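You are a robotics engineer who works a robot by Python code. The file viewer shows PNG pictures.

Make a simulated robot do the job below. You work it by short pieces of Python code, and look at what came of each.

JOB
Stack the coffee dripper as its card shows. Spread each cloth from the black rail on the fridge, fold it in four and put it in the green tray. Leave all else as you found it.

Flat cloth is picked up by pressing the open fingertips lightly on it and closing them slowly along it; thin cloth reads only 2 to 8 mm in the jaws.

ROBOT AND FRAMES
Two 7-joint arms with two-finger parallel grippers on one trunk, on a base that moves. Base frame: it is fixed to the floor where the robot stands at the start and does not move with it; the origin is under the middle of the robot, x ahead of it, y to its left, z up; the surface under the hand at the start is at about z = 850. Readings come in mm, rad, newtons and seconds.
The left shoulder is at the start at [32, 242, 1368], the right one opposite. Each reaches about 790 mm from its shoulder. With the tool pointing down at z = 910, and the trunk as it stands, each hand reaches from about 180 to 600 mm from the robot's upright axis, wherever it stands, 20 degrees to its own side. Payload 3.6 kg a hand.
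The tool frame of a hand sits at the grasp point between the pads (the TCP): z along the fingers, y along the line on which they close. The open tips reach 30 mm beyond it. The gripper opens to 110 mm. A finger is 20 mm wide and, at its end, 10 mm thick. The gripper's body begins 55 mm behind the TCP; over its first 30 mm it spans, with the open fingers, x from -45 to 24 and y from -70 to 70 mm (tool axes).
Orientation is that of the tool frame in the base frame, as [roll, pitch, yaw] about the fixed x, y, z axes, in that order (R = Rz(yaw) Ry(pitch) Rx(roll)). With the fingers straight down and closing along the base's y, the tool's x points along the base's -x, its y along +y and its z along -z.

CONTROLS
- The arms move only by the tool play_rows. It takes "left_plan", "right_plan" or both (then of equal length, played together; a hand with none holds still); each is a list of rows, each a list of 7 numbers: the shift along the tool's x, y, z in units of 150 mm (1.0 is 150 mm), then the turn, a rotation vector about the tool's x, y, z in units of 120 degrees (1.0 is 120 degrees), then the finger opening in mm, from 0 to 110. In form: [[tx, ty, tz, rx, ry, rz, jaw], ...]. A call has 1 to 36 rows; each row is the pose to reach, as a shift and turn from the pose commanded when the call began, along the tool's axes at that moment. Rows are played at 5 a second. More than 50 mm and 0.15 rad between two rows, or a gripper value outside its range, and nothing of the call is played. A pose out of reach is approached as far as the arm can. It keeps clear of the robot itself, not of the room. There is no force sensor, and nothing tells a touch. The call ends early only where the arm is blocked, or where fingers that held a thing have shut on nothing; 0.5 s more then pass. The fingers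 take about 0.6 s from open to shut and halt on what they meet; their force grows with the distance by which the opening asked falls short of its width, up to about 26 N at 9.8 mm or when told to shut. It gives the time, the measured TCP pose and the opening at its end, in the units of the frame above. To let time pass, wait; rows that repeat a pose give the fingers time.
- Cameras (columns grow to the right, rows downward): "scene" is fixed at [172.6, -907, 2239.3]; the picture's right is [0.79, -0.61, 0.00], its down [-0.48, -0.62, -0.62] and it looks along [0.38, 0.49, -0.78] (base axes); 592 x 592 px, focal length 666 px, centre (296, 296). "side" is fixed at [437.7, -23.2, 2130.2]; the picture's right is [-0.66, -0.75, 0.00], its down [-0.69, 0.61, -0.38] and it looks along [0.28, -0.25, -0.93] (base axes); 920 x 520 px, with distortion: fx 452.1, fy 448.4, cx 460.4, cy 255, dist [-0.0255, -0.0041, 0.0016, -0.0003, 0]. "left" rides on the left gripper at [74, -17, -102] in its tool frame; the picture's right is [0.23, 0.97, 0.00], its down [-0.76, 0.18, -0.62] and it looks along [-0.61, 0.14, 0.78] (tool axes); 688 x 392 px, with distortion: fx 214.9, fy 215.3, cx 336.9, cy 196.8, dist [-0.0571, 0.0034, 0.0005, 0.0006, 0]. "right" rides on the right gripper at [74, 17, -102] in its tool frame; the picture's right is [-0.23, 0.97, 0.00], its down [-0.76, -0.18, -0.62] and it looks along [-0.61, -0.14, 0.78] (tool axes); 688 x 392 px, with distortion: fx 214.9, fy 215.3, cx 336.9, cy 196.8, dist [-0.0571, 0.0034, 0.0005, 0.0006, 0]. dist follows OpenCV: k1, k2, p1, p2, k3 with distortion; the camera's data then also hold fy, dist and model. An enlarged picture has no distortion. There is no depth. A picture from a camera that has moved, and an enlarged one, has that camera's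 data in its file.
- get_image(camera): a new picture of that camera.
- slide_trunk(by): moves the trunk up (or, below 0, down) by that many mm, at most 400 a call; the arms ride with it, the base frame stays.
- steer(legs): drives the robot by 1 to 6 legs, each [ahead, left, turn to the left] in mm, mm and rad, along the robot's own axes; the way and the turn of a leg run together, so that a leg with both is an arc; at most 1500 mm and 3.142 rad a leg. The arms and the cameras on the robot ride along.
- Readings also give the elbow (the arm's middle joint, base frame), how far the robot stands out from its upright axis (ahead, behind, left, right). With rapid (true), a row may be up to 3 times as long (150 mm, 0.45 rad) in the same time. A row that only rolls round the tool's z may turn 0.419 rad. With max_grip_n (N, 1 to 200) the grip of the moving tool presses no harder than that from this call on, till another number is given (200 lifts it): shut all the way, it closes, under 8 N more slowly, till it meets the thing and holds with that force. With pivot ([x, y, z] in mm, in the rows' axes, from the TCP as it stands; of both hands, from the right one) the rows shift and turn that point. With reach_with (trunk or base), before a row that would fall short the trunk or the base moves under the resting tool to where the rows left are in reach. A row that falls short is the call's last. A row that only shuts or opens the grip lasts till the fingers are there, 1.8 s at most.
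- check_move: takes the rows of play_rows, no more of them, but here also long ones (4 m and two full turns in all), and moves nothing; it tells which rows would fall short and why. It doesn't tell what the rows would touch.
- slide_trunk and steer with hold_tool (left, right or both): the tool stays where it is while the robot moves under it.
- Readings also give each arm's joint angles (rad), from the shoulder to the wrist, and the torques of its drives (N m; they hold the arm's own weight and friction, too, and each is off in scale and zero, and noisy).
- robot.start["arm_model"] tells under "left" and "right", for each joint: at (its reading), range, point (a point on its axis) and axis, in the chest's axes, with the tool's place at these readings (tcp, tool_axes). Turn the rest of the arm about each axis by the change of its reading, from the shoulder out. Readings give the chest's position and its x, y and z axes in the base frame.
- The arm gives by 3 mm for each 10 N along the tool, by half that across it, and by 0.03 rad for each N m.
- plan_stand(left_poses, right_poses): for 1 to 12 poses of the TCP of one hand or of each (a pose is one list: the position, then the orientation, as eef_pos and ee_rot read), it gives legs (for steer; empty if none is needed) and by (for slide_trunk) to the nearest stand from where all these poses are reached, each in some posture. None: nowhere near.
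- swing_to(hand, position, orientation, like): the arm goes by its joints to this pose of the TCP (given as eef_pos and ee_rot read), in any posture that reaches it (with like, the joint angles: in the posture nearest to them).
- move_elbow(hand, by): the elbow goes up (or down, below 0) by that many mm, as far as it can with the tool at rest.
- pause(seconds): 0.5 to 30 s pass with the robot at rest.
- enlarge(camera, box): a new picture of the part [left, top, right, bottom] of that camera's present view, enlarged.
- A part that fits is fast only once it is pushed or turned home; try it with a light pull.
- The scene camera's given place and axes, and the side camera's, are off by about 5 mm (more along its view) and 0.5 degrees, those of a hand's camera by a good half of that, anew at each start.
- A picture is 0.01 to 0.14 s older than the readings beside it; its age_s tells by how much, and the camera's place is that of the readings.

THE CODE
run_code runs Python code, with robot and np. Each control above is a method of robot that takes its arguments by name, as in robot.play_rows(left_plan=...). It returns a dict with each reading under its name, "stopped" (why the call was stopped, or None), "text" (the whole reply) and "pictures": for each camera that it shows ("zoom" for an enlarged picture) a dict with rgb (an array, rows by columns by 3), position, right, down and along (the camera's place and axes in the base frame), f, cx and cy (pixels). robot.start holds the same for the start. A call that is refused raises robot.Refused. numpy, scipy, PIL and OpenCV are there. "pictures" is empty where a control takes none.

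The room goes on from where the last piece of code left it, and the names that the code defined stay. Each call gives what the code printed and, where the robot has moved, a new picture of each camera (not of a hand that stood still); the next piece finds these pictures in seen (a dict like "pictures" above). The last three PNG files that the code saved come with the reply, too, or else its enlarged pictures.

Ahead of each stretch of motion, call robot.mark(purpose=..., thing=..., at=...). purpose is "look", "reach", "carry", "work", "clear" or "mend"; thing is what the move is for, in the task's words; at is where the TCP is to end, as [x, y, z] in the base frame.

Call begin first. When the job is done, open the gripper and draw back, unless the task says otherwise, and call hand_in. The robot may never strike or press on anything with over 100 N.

Request:
begin()

```text
The code runs in /workdir/runs/start0.
time_s: 0.0
left_eef_pos: [516.1, 47.5, 1412.0]
left_ee_rot: [-3.138, 0.0, 3.14]
left_finger_gap: 109.9
left_joint angles: [2.073, 0.063, -1.611, 0.85, 2.831, -2.372, 1.724]
left_joint torques: [15.81, 1.76, 3.23, -1.39, -0.3, 0.05, -0.13]
left_elbow: [311.9, 231.9, 1508.1]
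right_eef_pos: [476.2, -321.1, 1397.0]
right_ee_rot: [3.14, 0.0, 3.136]
right_finger_gap: 109.9
right_joint angles: [2.166, 0.812, -1.737, 1.375, 2.822, -2.409, 1.508]
right_joint torques: [14.43, -4.01, 6.04, -1.47, 0.07, 0.03, -0.02]
right_elbow: [233.9, -448.0, 1490.1]
trunk travel left (down, up): [-482.0, 281.0]
robot x, y, heading: [0.2, -1.0, -0.003]
stands out: [570.0, 270.0, 300.0, 520.0]
chest position: [12.9, -0.2, 1368.5]
chest axes: [[0.9994, 0.0, -0.0343], [0.0, 1.0, 0.0001], [0.0343, -0.0001, 0.9994]]
at 0 s; pictures: scene, right, left, side
```

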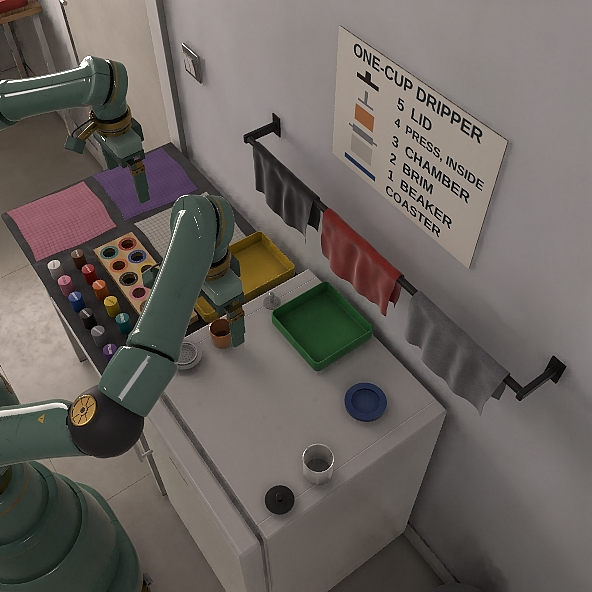

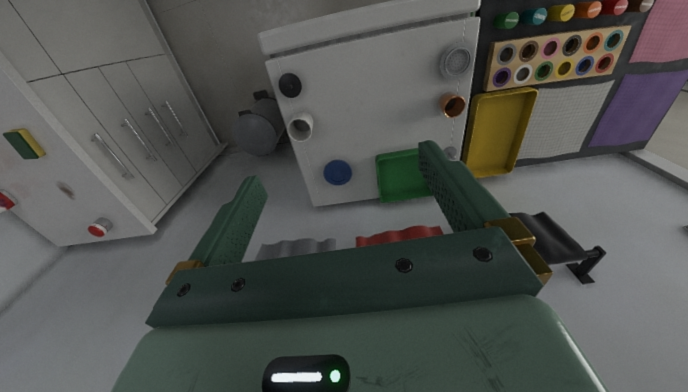

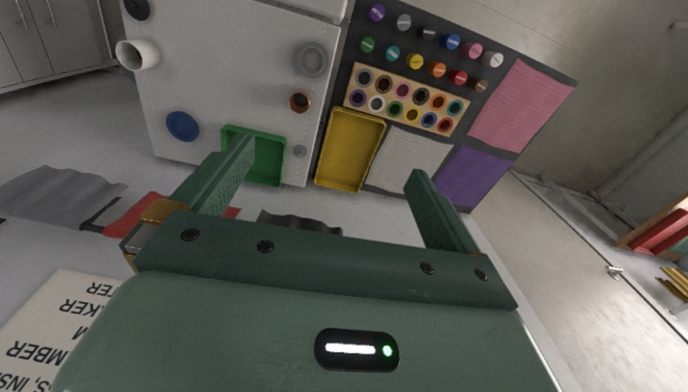

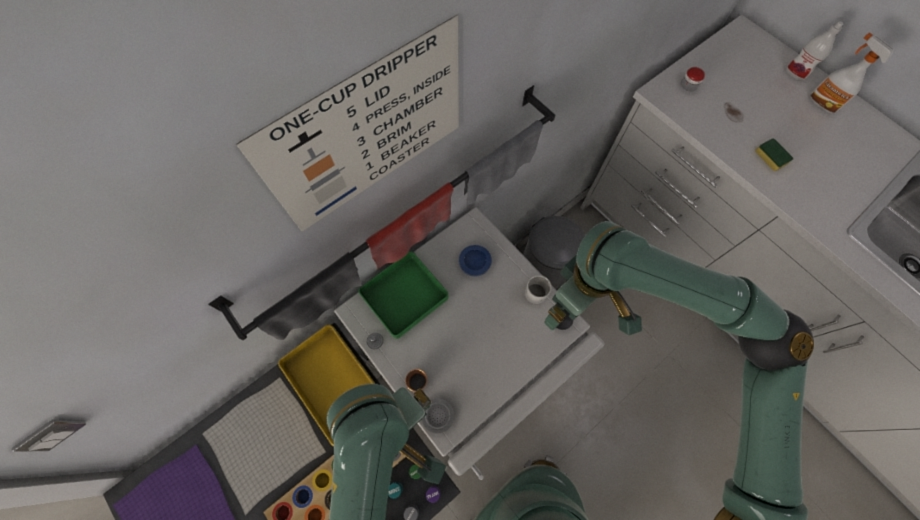

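```python
import json
from PIL import Image
print(robot.start.keys())
print(robot.start['text'])
print(json.dumps(robot.start['arm_model'],default=str))
for k,p in robot.start['pictures'].items():
    print(k,{a:b for a,b in p.items() if a!='rgb'})
def zoom(cam,box,name=None):
    r=robot.enlarge(camera=cam,box=box)
    p=r['pictures']['zoom']
    if name: Image.fromarray(p['rgb']).save(name)
    return p
z1=zoom('scene',[150,260,450,560],'z1.png')
z2=zoom('scene',[320,15,520,275],'z2.png')
z3=zoom('scene',[230,100,580,450],'z3.png')
print({a:b for a,b in z1.items() if a!='rgb'},z1['rgb'].shape)
```

```text
dict_keys(['stopped', 'text', 'time_s', 'left_eef_pos', 'left_ee_rot', 'left_finger_gap', 'left_joint angles', 'left_joint torques', 'left_elbow', 'right_eef_pos', 'right_ee_rot', 'right_finger_gap', 'right_joint angles', 'right_joint torques', 'right_elbow', 'trunk travel left (down, up)', 'robot x, y, heading', 'stands out', 'chest position', 'chest axes', 'pictures', 'arm_model'])
time_s: 0.0
left_eef_pos: [516.1, 47.5, 1412.0]
left_ee_rot: [-3.138, 0.0, 3.14]
left_finger_gap: 109.9
left_joint angles: [2.073, 0.063, -1.611, 0.85, 2.831, -2.372, 1.724]
left_joint torques: [15.81, 1.76, 3.23, -1.39, -0.3, 0.05, -0.13]
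left_elbow: [311.9, 231.9, 1508.1]
right_eef_pos: [476.2, -321.1, 1397.0]
right_ee_rot: [3.14, 0.0, 3.136]
right_finger_gap: 109.9
right_joint angles: [2.166, 0.812, -1.737, 1.375, 2.822, -2.409, 1.508]
right_joint torques: [14.43, -4.01, 6.04, -1.47, 0.07, 0.03, -0.02]
right_elbow: [233.9, -448.0, 1490.1]
trunk travel left (down, up): [-482.0, 281.0]
robot x, y, heading: [0.2, -1.0, -0.003]
stands out: [570.0, 270.0, 300.0, 520.0]
chest position: [12.9, -0.2, 1368.5]
chest axes: [[0.9994, 0.0, -0.0343], [0.0, 1.0, 0.0001], [0.0343, -0.0001, 0.9994]]
{"left": {"at": [2.07293, 0.06196, -1.61059, 0.8505, 2.83023, -2.37225, 1.72386], "range": [[-1.15192, 2.96706], [-0.40143, 2.56563], [-2.56563, 2.56563], [0.03491, 2.51327], [-2.86234, 2.86234], [-2.86234, 2.86234], [-3.00197, 3.00197]], "point": [[19.3, 173.9, 0.2], [19.3, 241.9, 0.2], [101.2, 247.7, 45.2], [294.3, 232.2, 150.1], [370.3, 187.4, 189.6], [494.1, 48.6, 251.0], [496.1, 48.4, 196.0]], "axis": [[0.0, -1.0, 0.0001], [-0.4818, 0.0001, 0.8763], [-0.8746, -0.062, -0.4808], [0.4792, 0.0396, -0.8768], [-0.632, 0.7087, -0.3134], [-0.8727, 0.135, 0.4692], [-0.0353, 0.0035, 0.9994]], "slides": [false, false, false, false, false, false, false], "tcp": [500.8, 47.9, 61.1], "tool_axes": [[-0.9994, 0.0014, -0.0353], [0.0016, 1.0, -0.0035], [0.0353, -0.0035, -0.9994]]}, "right": {"at": [2.1663, 0.81123, -1.73608, 1.37584, 2.8229, -2.40786, 1.50762], "range": [[-1.15192, 2.96706], [-0.40143, 2.56563], [-2.56563, 2.56563], [0.03491, 2.51327], [-2.86234, 2.86234], [-2.86234, 2.86234], [-3.00197, 3.00197]], "point": [[19.3, -173.5, 0.3], [19.3, -241.5, 0.3], [72.7, -309.4, 36.5], [217.1, -447.9, 128.6], [301.6, -424.1, 169.1], [454.7, -321.1, 234.7], [456.6, -321.0, 179.8]], "axis": [[0.0, -1.0, 0.0001], [0.5613, -0.0001, -0.8276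], [0.5699, -0.7251, 0.3866], [-0.455, 0.1134, 0.8833], [0.7817, 0.5259, 0.3352], [0.8808, -0.0589, -0.4697], [0.035, 0.0017, -0.9994]], "slides": [false, false, false, false, false, false, false], "tcp": [461.3, -320.7, 44.8], "tool_axes": [[-0.9994, 0.0058, -0.035], [0.0058, 1.0, 0.0019], [0.035, 0.0017, -0.9994]]}}
scene {'position': array([ 172.6, -907. , 2239.3]), 'right': array([ 0.7894, -0.6139,  0.    ]), 'down': array([-0.4806, -0.6179, -0.6223]), 'along': array([ 0.382 ,  0.4912, -0.7828]), 'f': 665.9, 'cx': 296.0, 'cy': 296.0, 'age_s': 0.039}
right {'position': array([ 402.6, -304. , 1500.3]), 'right': array([0.235 , 0.972 , 0.0024]), 'down': array([ 0.7601, -0.1852,  0.623 ]), 'along': array([ 0.6059, -0.1446, -0.7822]), 'f': 214.9, 'cx': 336.9, 'cy': 196.8, 'fy': 215.3, 'dist': array([-0.0571,  0.0034,  0.0005,  0.0006,  0.    ]), 'model': 'radial', 'age_s': 0.045}
left {'position': array([ 444. ,   31.3, 1514.9]), 'right': array([-0.2239,  0.9746, -0.003 ]), 'down': array([0.7619, 0.1769, 0.6231]), 'along': array([ 0.6078,  0.1372, -0.7822]), 'f': 214.9, 'cx': 336.9, 'cy': 196.8, 'fy': 215.3, 'dist': array([-0.0571,  0.0034,  0.0005,  0.0006,  0.    ]), 'model': 'radial', 'age_s': 0.021}
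side {'position': array([ 437.7,  -23.2, 2130.2]), 'right': array([-0.6617, -0.7497,  0.    ]), 'down': array([-0.6946,  0.6131, -0.3765]), 'along': array([ 0.2822, -0.2491, -0.9264]), 'f': 452.1, 'cx': 460.4, 'cy': 255.0, 'fy': 448.4, 'dist': array([-0.0255, -0.0041,  0.0016, -0.0003,  0.    ]), 'model': 'radial', 'age_s': 0.025}
{'position': array([ 172.6, -907. , 2239.3]), 'right': array([ 0.7894, -0.6139,  0.    ]), 'down': array([-0.4806, -0.6179, -0.6223]), 'along': array([ 0.382 ,  0.4912, -0.7828]), 'f': 1313.9, 'cx': 288.1, 'cy': 71.0, 'age_s': 0.039} (592, 592, 3)
at 0 s; pictures: z1.png, z2.png, z3.png
```

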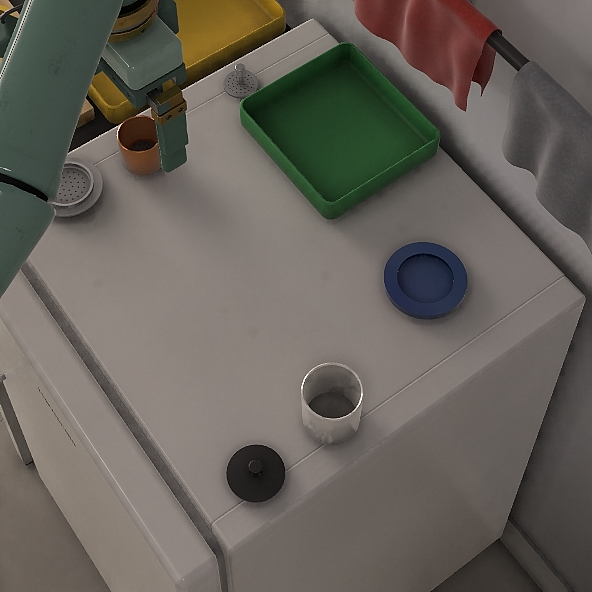

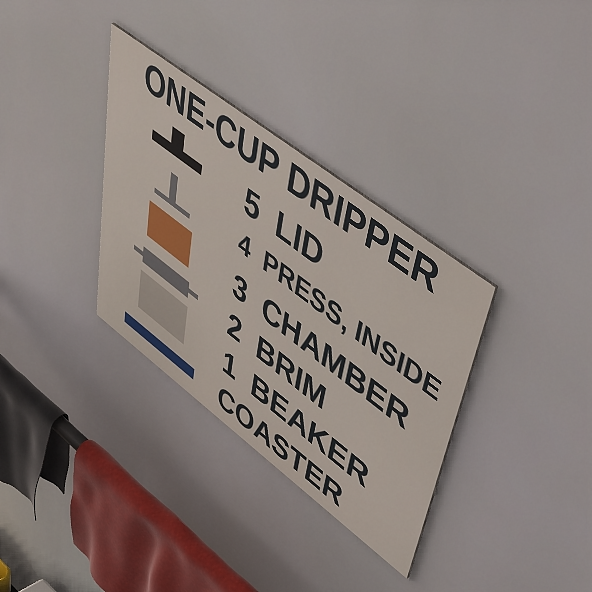

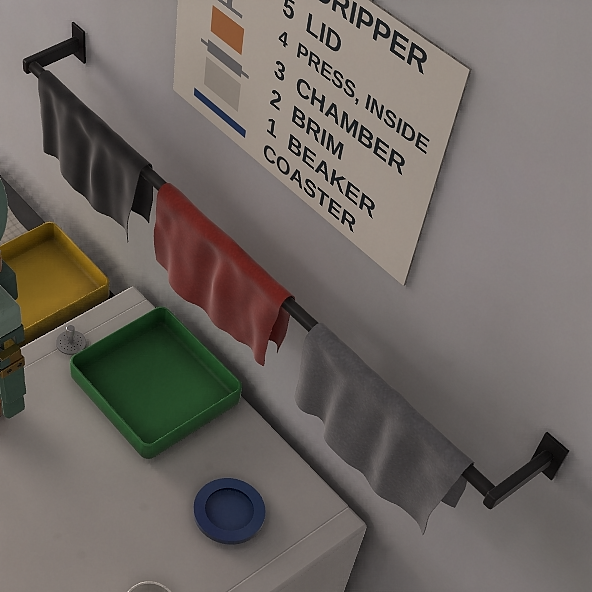

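```python
s1=zoom('side',[320,190,620,490],'s1.png')
s2=zoom('side',[190,60,570,360],'s2.png')
r1=zoom('right',[250,10,490,210],'r1.png')
for p in (s1,s2,r1): print({a:b for a,b in p.items() if a!='rgb'},p['rgb'].shape)
```

```text
{'position': array([ 437.7,  -23.2, 2130.2]), 'right': array([-0.6617, -0.7497,  0.    ]), 'down': array([-0.6946,  0.6131, -0.3765]), 'along': array([ 0.2822, -0.2491, -0.9264]), 'f': 767.5, 'cx': 443.2, 'cy': 111.8, 'age_s': 0.025} (518, 920, 3)
{'position': array([ 437.7,  -23.2, 2130.2]), 'right': array([-0.6617, -0.7497,  0.    ]), 'down': array([-0.6946,  0.6131, -0.3765]), 'along': array([ 0.2822, -0.2491, -0.9264]), 'f': 761.9, 'cx': 598.5, 'cy': 337.6, 'age_s': 0.025} (518, 920, 3)
{'position': array([ 402.6, -304. , 1500.3]), 'right': array([0.235 , 0.972 , 0.0024]), 'down': array([ 0.7601, -0.1852,  0.623 ]), 'along': array([ 0.6059, -0.1446, -0.7822]), 'f': 387.3, 'cx': 277.7, 'cy': 364.2, 'age_s': 0.045} (389, 688, 3)
at 0 s; pictures: s1.png, s2.png, r1.png
```

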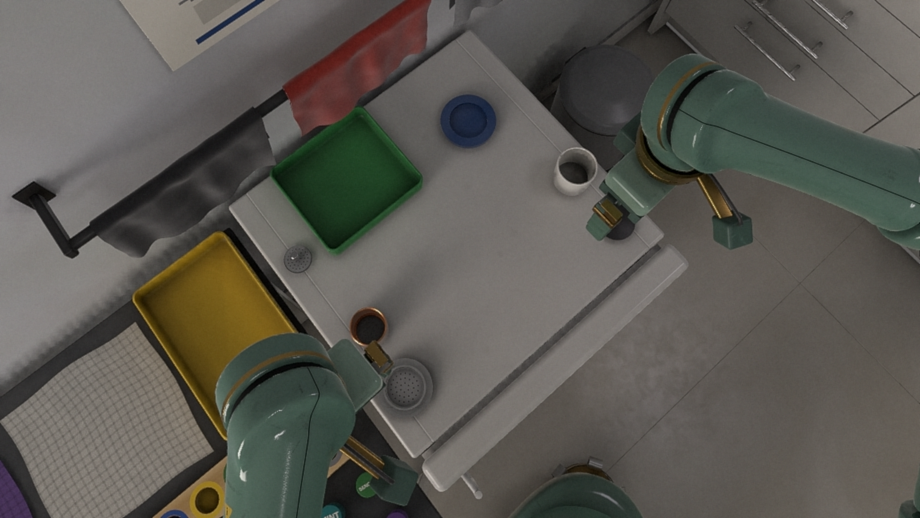

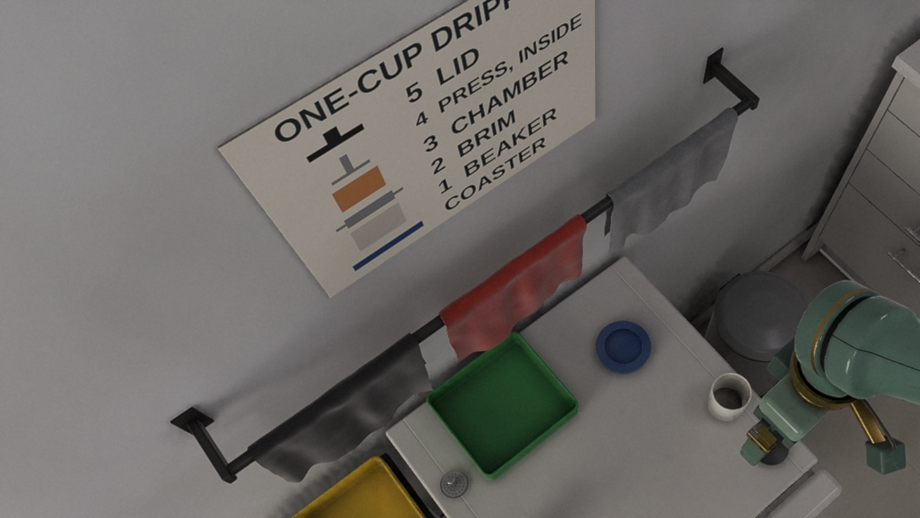

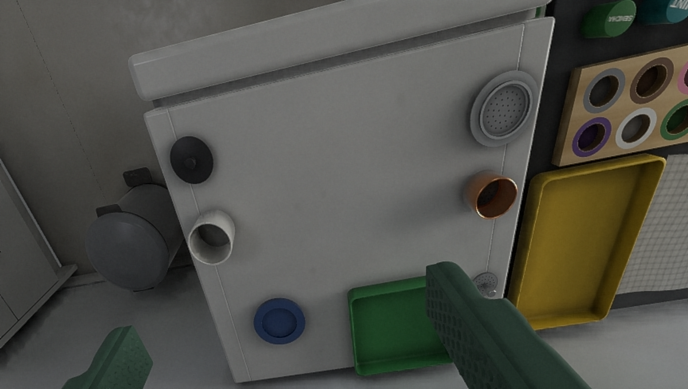

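```python
import cv2
from scipy.spatial.transform import Rotation as Rot
np.set_printoptions(precision=1,suppress=True,linewidth=160)
def ray(p,uv):
    u,v=uv
    fy=p.get('fy',p['f'])
    if p.get('dist') is not None:
        K=np.array([[p['f'],0,p['cx']],[0,fy,p['cy']],[0,0,1.]])
        x,y=cv2.undistortPointsIter(np.array([[[u,v]]],float),K,np.array(p['dist'],float),None,None,(3,100,1e-9))[0,0]
    else:
        x,y=(u-p['cx'])/p['f'],(v-p['cy'])/fy
    d=x*np.array(p['right'])+y*np.array(p['down'])+np.array(p['along'])
    return np.array(p['position'],float),d/np.linalg.norm(d)
def onz(p,uv,z):
    o,d=ray(p,uv); return o+d*(z-o[2])/d[2]
def onax(p,uv,ax,val):
    o,d=ray(p,uv); return o+d*(val-o[ax])/d[ax]
def tri(*obs):
    A=np.zeros((3,3));b=np.zeros(3);rs=[]
    for p,uv in obs:
        o,d=ray(p,uv);M=np.eye(3)-np.outer(d,d);A+=M;b+=M@o;rs.append((o,M))
    X=np.linalg.solve(A,b)
    return X,np.array([np.linalg.norm(M@(X-o)) for o,M in rs])
def proj(p,X):
    X=np.atleast_2d(np.array(X,float))-np.array(p['position'])
    c=np.stack([X@np.array(p['right']),X@np.array(p['down']),X@np.array(p['along'])],1)
    x=c[:,0]/c[:,2];y=c[:,1]/c[:,2]
    if p.get('dist') is not None:
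        k1,k2,p1,p2,k3=p['dist'];r2=x*x+y*y;g=1+k1*r2+k2*r2**2+k3*r2**3
        x,y=x*g+2*p1*x*y+p2*(r2+2*x*x),y*g+p1*(r2+2*y*y)+2*p2*x*y
    return np.stack([p['f']*x+p['cx'],p.get('fy',p['f'])*y+p['cy']],1)
print('fridge back right corner',tri((z1,(585,297)),(s1,(469,30)),(r1,(234,382))))
print('fridge back left corner',tri((z1,(313,18)),(s1,(229,208))))
print('fridge front right corner',tri((z1,(213,527)),(s1,(664,236)),(r1,(145,114))))
print('fridge front left',tri((s1,(415,457)),(r1,(555,17))))
print('coaster',tri((z1,(426,279)),(s1,(468,120)),(r1,(279,321))))
print('beaker top',tri((z1,(332,391)),(s1,(576,166)),(r1,(211,243))))
print('lid knob',tri((z1,(255,466)),(r1,(190,163))))
print('chamber top',tri((z1,(139,133)),(s1,(370,325)),(r1,(496,197))))
print('brim',tri((z1,(72,183)),(s1,(407,384)),(r1,(506,110))))
print('press base',tri((z1,(241,84)),(s1,(298,259)),(r1,(485,286))))
print('tray',tri((z1,(346,42)),(s1,(270,170))),tri((z1,(440,137)),(s1,(361,106))),tri((z1,(331,205)),(s1,(423,179))),tri((z1,(239,104)),(s1,(335,252))))
print('rail ends',tri((z3,(30,65)),(s2,(229,473))),tri((z3,(490,497)),(s2,(753,101))))
print('wall plates',tri((z3,(78,42)),(s2,(192,419))),tri((z3,(552,456)),(s2,(714,66))))
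print('black top',tri((z3,(38,71)),(s2,(248,450))),tri((z3,(151,166)),(s2,(411,334))))
print('red top',tri((z3,(168,184)),(s2,(441,314))),tri((z3,(291,295)),(s2,(581,215))))
print('grey top',tri((z3,(320,324)),(s2,(609,196))),tri((z3,(471,462)),(s2,(733,109))))
print('red bottom',tri((z3,(264,365)),(s2,(582,275))),tri((z3,(156,258)),(s2,(458,360))))
print('card',tri((z2,(112,23)),(s2,(218,147))),tri((z2,(408,577)),(s2,(596,120))))
```

```text
fridge back right corner (array([ 920.9, -521.4,  853.7]), array([4.3, 8.5, 9.2]))
fridge back left corner (array([942. ,  25.8, 838.3]), array([0.3, 0.3]))
fridge front right corner (array([ 411.8, -485.9,  884.8]), array([8.7, 1.5, 9.3]))
fridge front left (array([438.8,  38.2, 863.9]), array([8., 8.]))
coaster (array([ 784.9, -391.1,  862.9]), array([5. , 4.7, 7.5]))
beaker top (array([ 590.4, -452.9,  917.2]), array([5.4, 3. , 7.4]))
lid knob (array([ 485.8, -455.2,  872.3]), array([6.4, 6.4]))
chamber top (array([621.4, -33.8, 910.9]), array([ 7.4,  4. , 10.7]))
brim (array([522.6, -18.7, 871.7]), array([ 6. ,  5.3, 10.3]))
press base (array([790.6, -15.9, 864.9]), array([10.3,  7.9, 14.7]))
tray (array([928.2, -66.1, 885.7]), array([3.1, 3.1])) (array([ 922.1, -257.7,  881.2]), array([0.2, 0.2])) (array([ 748.5, -251.9,  881. ]), array([0.1, 0.1])) (array([748.7, -62.6, 887.2]), array([0.4, 0.4]))
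rail ends (array([ 873. ,  180.3, 1226.1]), array([1.1, 1.1])) (array([ 841.9, -682.3, 1227.1]), array([1.5, 1.5]))
wall plates (array([ 958.4,  179. , 1228. ]), array([2.6, 2.6])) (array([ 930.7, -689. , 1224.2]), array([1.6, 1.6]))
black top (array([ 868.4,  145.9, 1243. ]), array([6.1, 6.1])) (array([ 873.8,  -88.8, 1230.2]), array([0.2, 0.2]))
red top (array([ 866.3, -133.3, 1237.3]), array([1.3, 1.3])) (array([ 859.7, -364. , 1237.7]), array([0.2, 0.2]))
grey top (array([ 858.7, -414. , 1233.7]), array([0., 0.])) (array([ 849.3, -644.7, 1236.9]), array([1.1, 1.1]))
red bottom (array([ 847.8, -350.9, 1096. ]), array([1.6, 1.6])) (array([ 859.4, -125.2, 1095.7]), array([1.7, 1.7]))
card (array([ 948.3,  -41.3, 1587.7]), array([1.5, 1.5])) (array([ 935.6, -457.8, 1287. ]), array([0.7, 0.7]))
at 0 s; pictures: none, as the robot has not moved
```

```python
c1=zoom('scene',[240,130,350,250],'c1.png')
c2=zoom('scene',[310,200,430,330],'c2.png')
c3=zoom('scene',[395,280,535,425],'c3.png')
```

```text
at 0 s; pictures: c1.png, c2.png, c3.png
```

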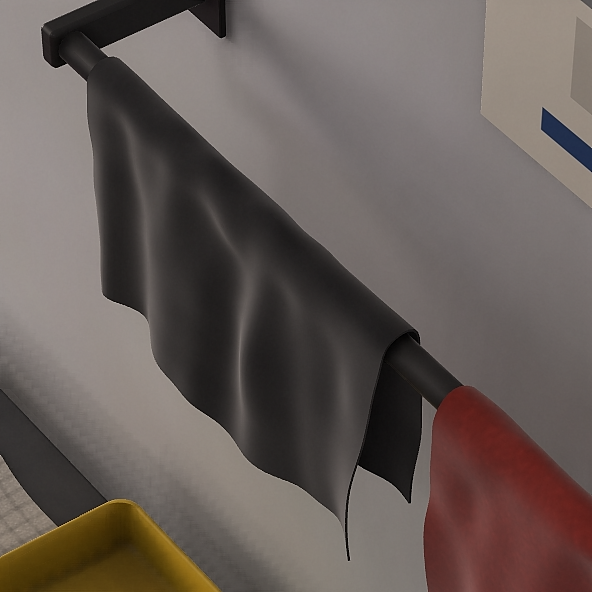

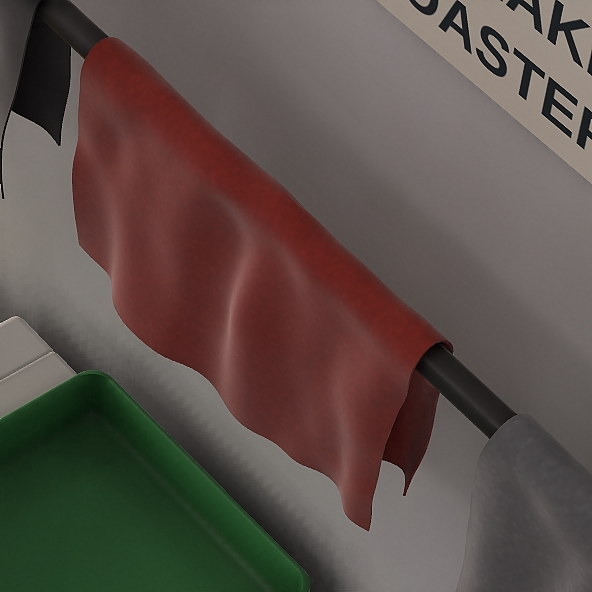

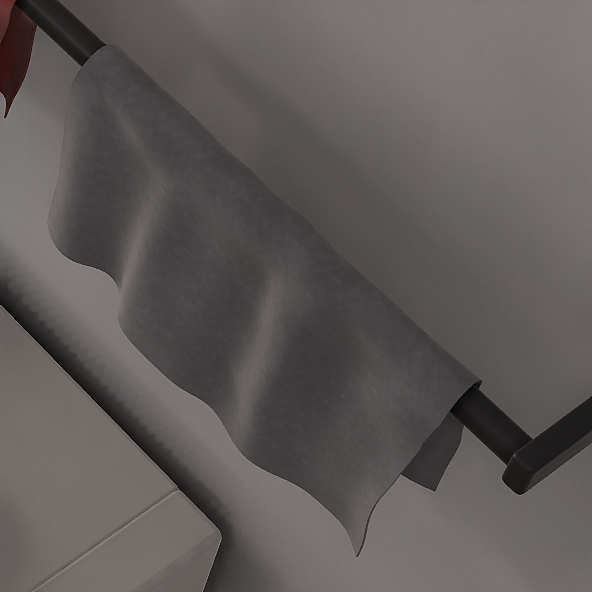

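```python
d1=zoom('side',[225,240,385,350],'d1.png')
d2=zoom('side',[340,165,500,280],'d2.png')
d3=zoom('side',[430,105,590,220],'d3.png')
```

```text
at 0 s; pictures: d1.png, d2.png, d3.png
```

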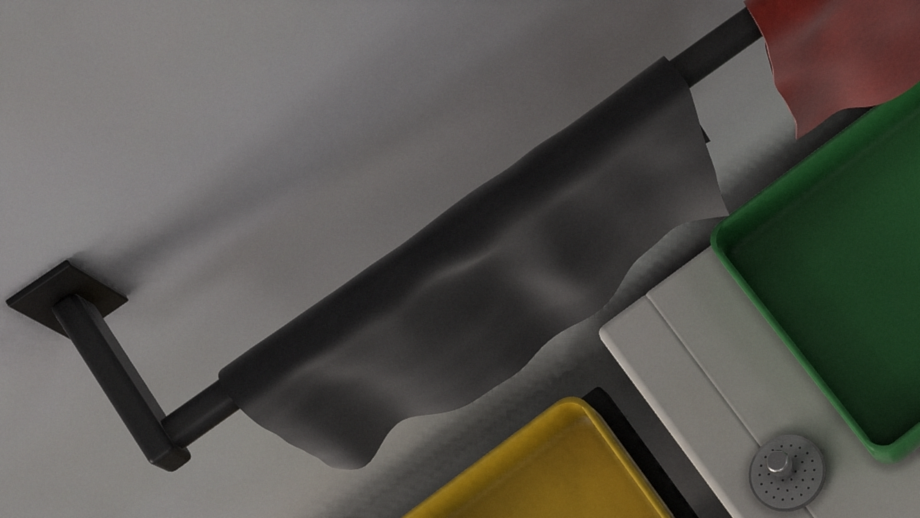

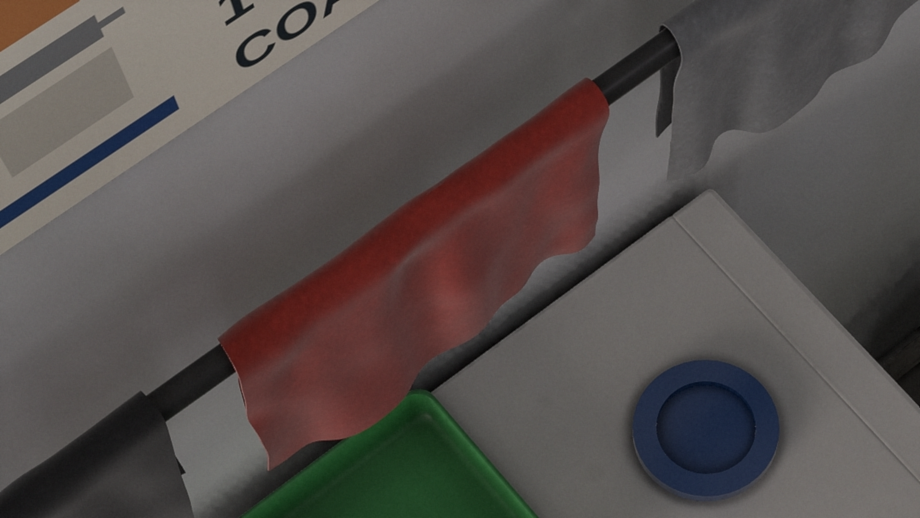

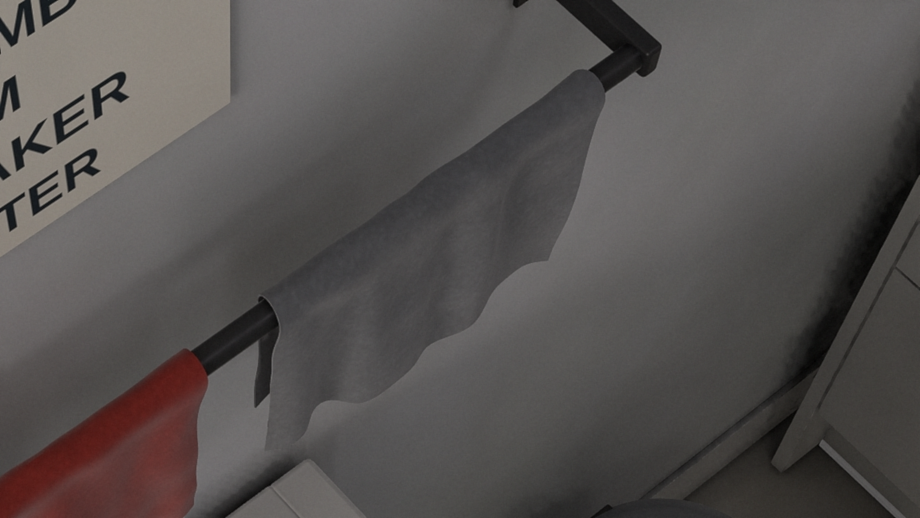

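```python
e1=zoom('scene',[165,280,285,390],'e1.png')
e2=zoom('scene',[255,375,400,525],'e2.png')
e3=zoom('side',[340,325,500,440],'e3.png')
```

```text
at 0 s; pictures: e1.png, e2.png, e3.png
```

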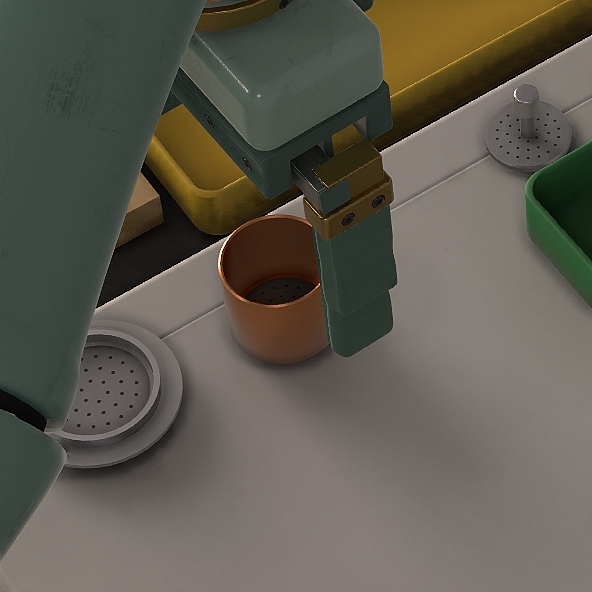

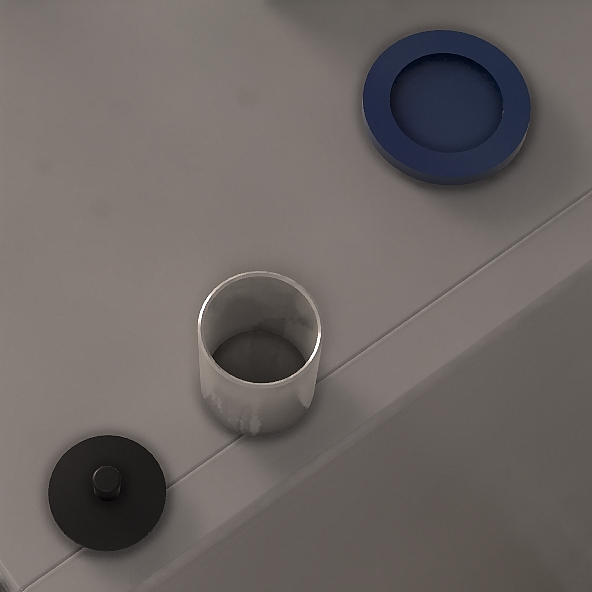

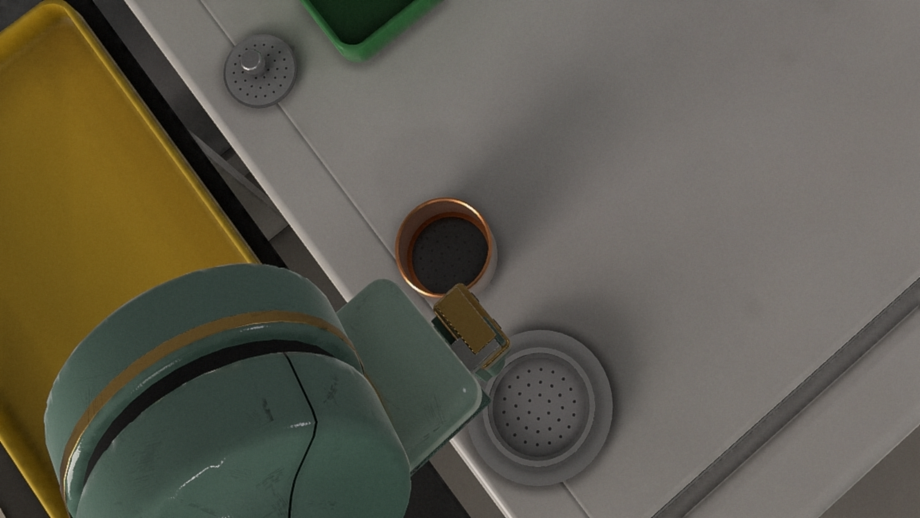

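```python
S=robot.start['pictures']
for n,uv in dict(doorR=(688,262),doorL=(440,490),FR=(664,236),FL=(415,457),BL=(229,208),BR=(469,30)).items():
    print(n,onz(s1,uv,850))
print('handle',onz(s1,(478,496),800),onz(s1,(478,496),700))
print('base front', onz(s1,(595,462),100),onz(s1,(595,462),300), onz(s1,(590,476),500))
print('black R corner',tri((c1,(349,560)),(d1,(728,216))))
print('black L corner',tri((c1,(103,294)),(d1,(335,467))))
print('black rear R corner',tri((c1,(410,502)),(d1,(707,142))))
print('red L corner',tri((c2,(79,244)),(d2,(269,470))))
print('red R corner',tri((c2,(369,531)),(d2,(595,236))))
print('red rear R',onax(c2,(405,496),1,-362))
print('grey L corner',tri((c3,(50,215)),(d3,(265,450))))
print('grey R corner',tri((c3,(358,556)),(d3,(548,260))))
print('grey rear R',onax(c3,(435,490),1,-645),'rear L',onax(d3,(255,407),1,-412))
down=[np.pi,0,np.pi]
print(robot.plan_stand(left_poses=[[790,-16,880]+down,[785,-391,960]+down,[520,-19,870]+down],right_poses=[[590,-453,900]+down,[785,-391,900]+down,[486,-455,880]+down]))
```

```text
doorR [ 354.8 -494.6  850. ]
doorL [371.7  41.4 850. ]
FR [ 411.  -497.2  850. ]
FL [430.8  40.1 850. ]
BL [937.1  25.4 850. ]
BR [ 920.1 -513.8  850. ]
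handle [323.7   5.2 800. ] [315.2   7.4 700. ]
base front [ 131.5 -240.7  100. ] [ 161.7 -219.2  300. ] [ 181.1 -173.   500. ]
black R corner (array([ 852.6,  -70.9, 1083.8]), array([0.6, 0.6]))
black L corner (array([ 874.8,  157.1, 1079.8]), array([4., 4.]))
black rear R corner (array([ 877.6,  -85.2, 1119.5]), array([0.6, 0.6]))
red L corner (array([ 860.3, -123.8, 1089.7]), array([0.9, 0.9]))
red R corner (array([ 849.2, -351.6, 1094.4]), array([0.2, 0.2]))
red rear R [ 857.6 -362.  1125.4]
grey L corner (array([ 850. , -407.1, 1094.8]), array([1., 1.]))
grey R corner (array([ 839.8, -634.3, 1076.1]), array([0.2, 0.2]))
grey rear R [ 864.2 -645.  1127.9] rear L [ 864.  -412.  1119.2]
{'stopped': None, 'text': 'legs: None\nby: None', 'legs': None, 'by': None, 'pictures': {}}
at 0 s; pictures: scene, side
```

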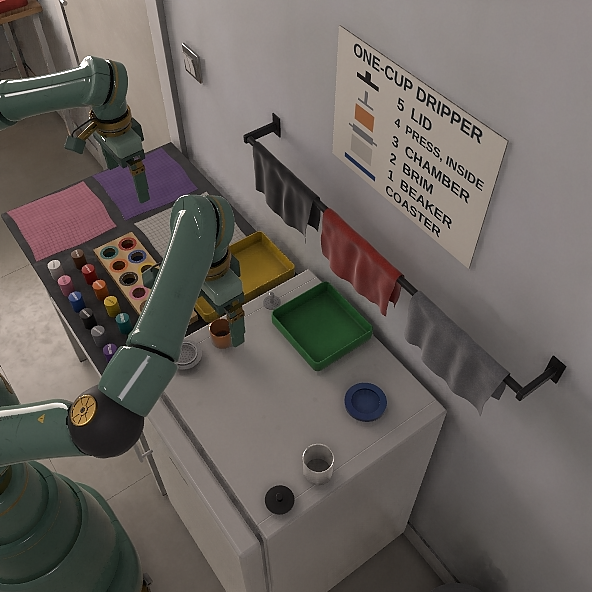

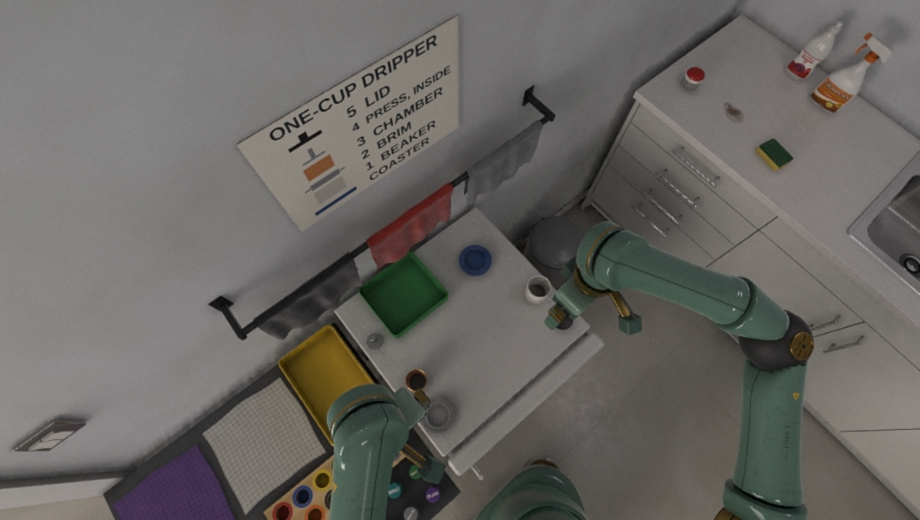

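```python
def ps(l=None,r=None):
    kw={}
    if l: kw['left_poses']=l
    if r: kw['right_poses']=r
    try:
        o=robot.plan_stand(**kw); return o['legs'],o['by']
    except robot.Refused as e: return str(e)
for x in (600,650,700,750,790,830):
    print(x,'R',ps(r=[[x,-391,900]+down]),ps(r=[[x,-250,900]+down]),ps(r=[[x,-250,1050]+down]))
print(ps(l=[[790,-16,880]+down]))
print(ps(l=[[785,-391,960]+down]))
print(ps(r=[[590,-453,900]+down,[785,-391,900]+down,[486,-455,880]+down]))
print(ps(r=[[590,-453,900]+down,[785,-391,900]+down,[486,-455,880]+down,[790,-16,880]+down,[520,-19,870]+down,[785,-391,1050]+down]))
```

```text
600 R ([[75.0, 0.0, 0.0]], -200.0) ([], -300.0) ([[75.0, 0.0, 0.0]], -100.0)
650 R ([[75.0, 0.0, 0.0]], -300.0) ([[75.0, 0.0, 0.0]], -300.0) ([[75.0, 0.0, 0.0], [0.0, 0.0, 0.262]], -100.0)
700 R ([[75.0, -75.0, 0.0], [0.0, 0.0, 0.262]], -300.0) ([[75.0, 0.0, 0.0], [0.0, 0.0, 0.262]], -300.0) ([[75.0, 0.0, 0.0], [0.0, 0.0, 0.524]], -100.0)
750 R ([[75.0, -75.0, 0.0], [0.0, 0.0, 0.524]], -300.0) ([[75.0, 0.0, 0.0], [0.0, 0.0, 0.524]], -300.0) ([[75.0, -75.0, 0.0], [0.0, 0.0, 0.524]], -300.0)
790 R ([[75.0, -150.0, 0.0], [0.0, 0.0, 0.524]], -400.0) ([[75.0, -150.0, 0.0], [0.0, 0.0, 0.524]], -400.0) ([[75.0, -150.0, 0.0], [0.0, 0.0, 1.047]], -100.0)
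830 R ([[75.0, -225.0, 0.0], [0.0, 0.0, 0.524]], -400.0) ([[75.0, -150.0, 0.0], [0.0, 0.0, 0.524]], -400.0) ([[75.0, -150.0, 0.0], [0.0, 0.0, 1.047]], -200.0)
([[75.0, -75.0, 0.0], [0.0, 0.0, -0.524]], -400.0)
([[75.0, -300.0, 0.0], [0.0, 0.0, -1.047]], -200.0)
([[75.0, -150.0, 0.0], [0.0, 0.0, 0.524]], -400.0)
([[75.0, -225.0, 0.0], [0.0, 0.0, 1.047]], -300.0)
at 0 s; pictures: scene, side
```

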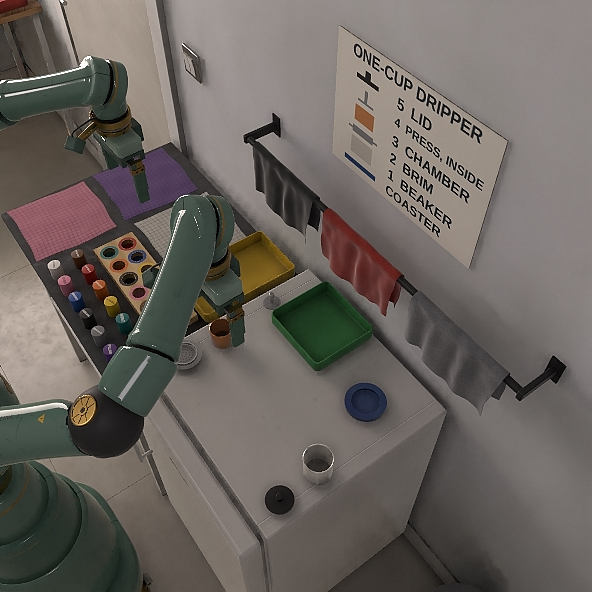

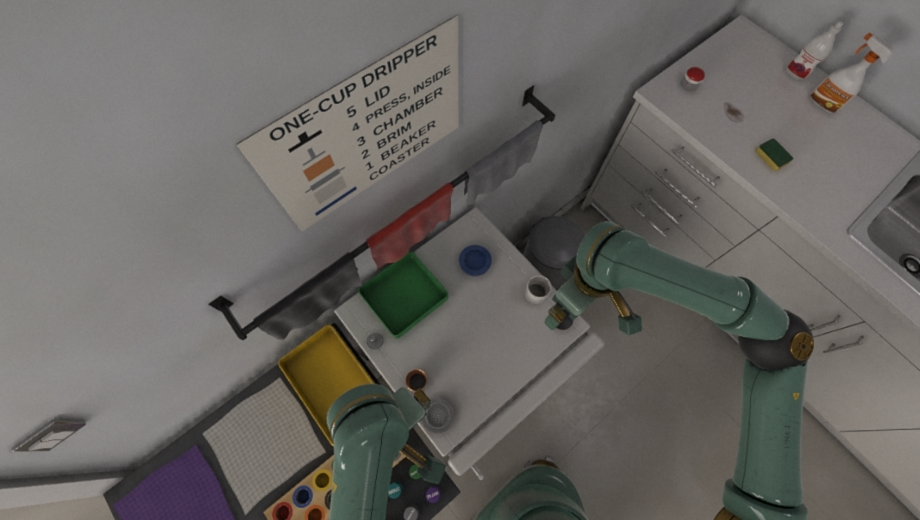

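```python
from PIL import ImageDraw
from scipy.optimize import least_squares
from scipy.ndimage import map_coordinates, gaussian_filter
SZ={'scene':(592,592),'side':(920,520),'left':(688,392),'right':(688,392)}
def cam(c): return robot.get_image(camera=c)['pictures'][c]
def zoomat(c,X,half,p=None):
    p=p or cam(c)
    uv=proj(p,X)[0]; d=(np.array(X)-p['position'])@p['along']
    W,H=SZ[c]; h=max(half*p['f']/d,H/12); w=h*W/H
    w=min(w,W/2);h=min(h,H/2)
    u=min(max(uv[0],w),W-w); v=min(max(uv[1],h),H-h)
    q=zoom(c,[int(u-w),int(v-h),int(u+w),int(v+h)]); q['cam']=c
    return q
def crop(p,X,half,size=400):
    uv=proj(p,X)[0]; d=(np.array(X)-p['position'])@p['along']; h=half*p['f']/d
    s=size/(2*h)
    M=np.array([[s,0,-(uv[0]-h)*s],[0,s,-(uv[1]-h)*s]])
    q=dict(p); q['rgb']=cv2.warpAffine(np.ascontiguousarray(p['rgb']),M,(size,size),flags=cv2.INTER_CUBIC)
    q['f']=p['f']*s; q['cx']=(p['cx']-(uv[0]-h))*s; q['cy']=(p['cy']-(uv[1]-h))*s
    if 'fy' in p: q['fy']=p['fy']*s
    return q
def sheet(imgs,name,cols=3,gain=1.0):
    h=max(i.shape[0] for i in imgs); w=max(i.shape[1] for i in imgs)
    rows=(len(imgs)+cols-1)//cols
    out=np.zeros((rows*h,cols*w,3),np.uint8)
    for k,i in enumerate(imgs):
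        out[(k//cols)*h:(k//cols)*h+i.shape[0],(k%cols)*w:(k%cols)*w+i.shape[1]]=np.clip(i.astype(float)*gain,0,255)
    Image.fromarray(out).save(name)
P0=dict(coaster=(785,-391,858),beaker=(590,-453,890),lid=(486,-455,862),chamber=(621,-34,885),brim=(522,-19,862),press=(790,-16,862))
Z={}
cams0={c:cam(c) for c in SZ}
for n,X in P0.items():
    for c in SZ:
        Z[n,c]=crop(zoomat(c,X,70,cams0[c]),X,70,380)
for k,ns in enumerate([('coaster','beaker'),('lid','chamber'),('brim','press')]):
    sheet([Z[n,c]['rgb'] for n in ns for c in SZ],f'p{k}.png',4,1.4)
```

```text
at 0 s; pictures: p0.png, p1.png, p2.png
```

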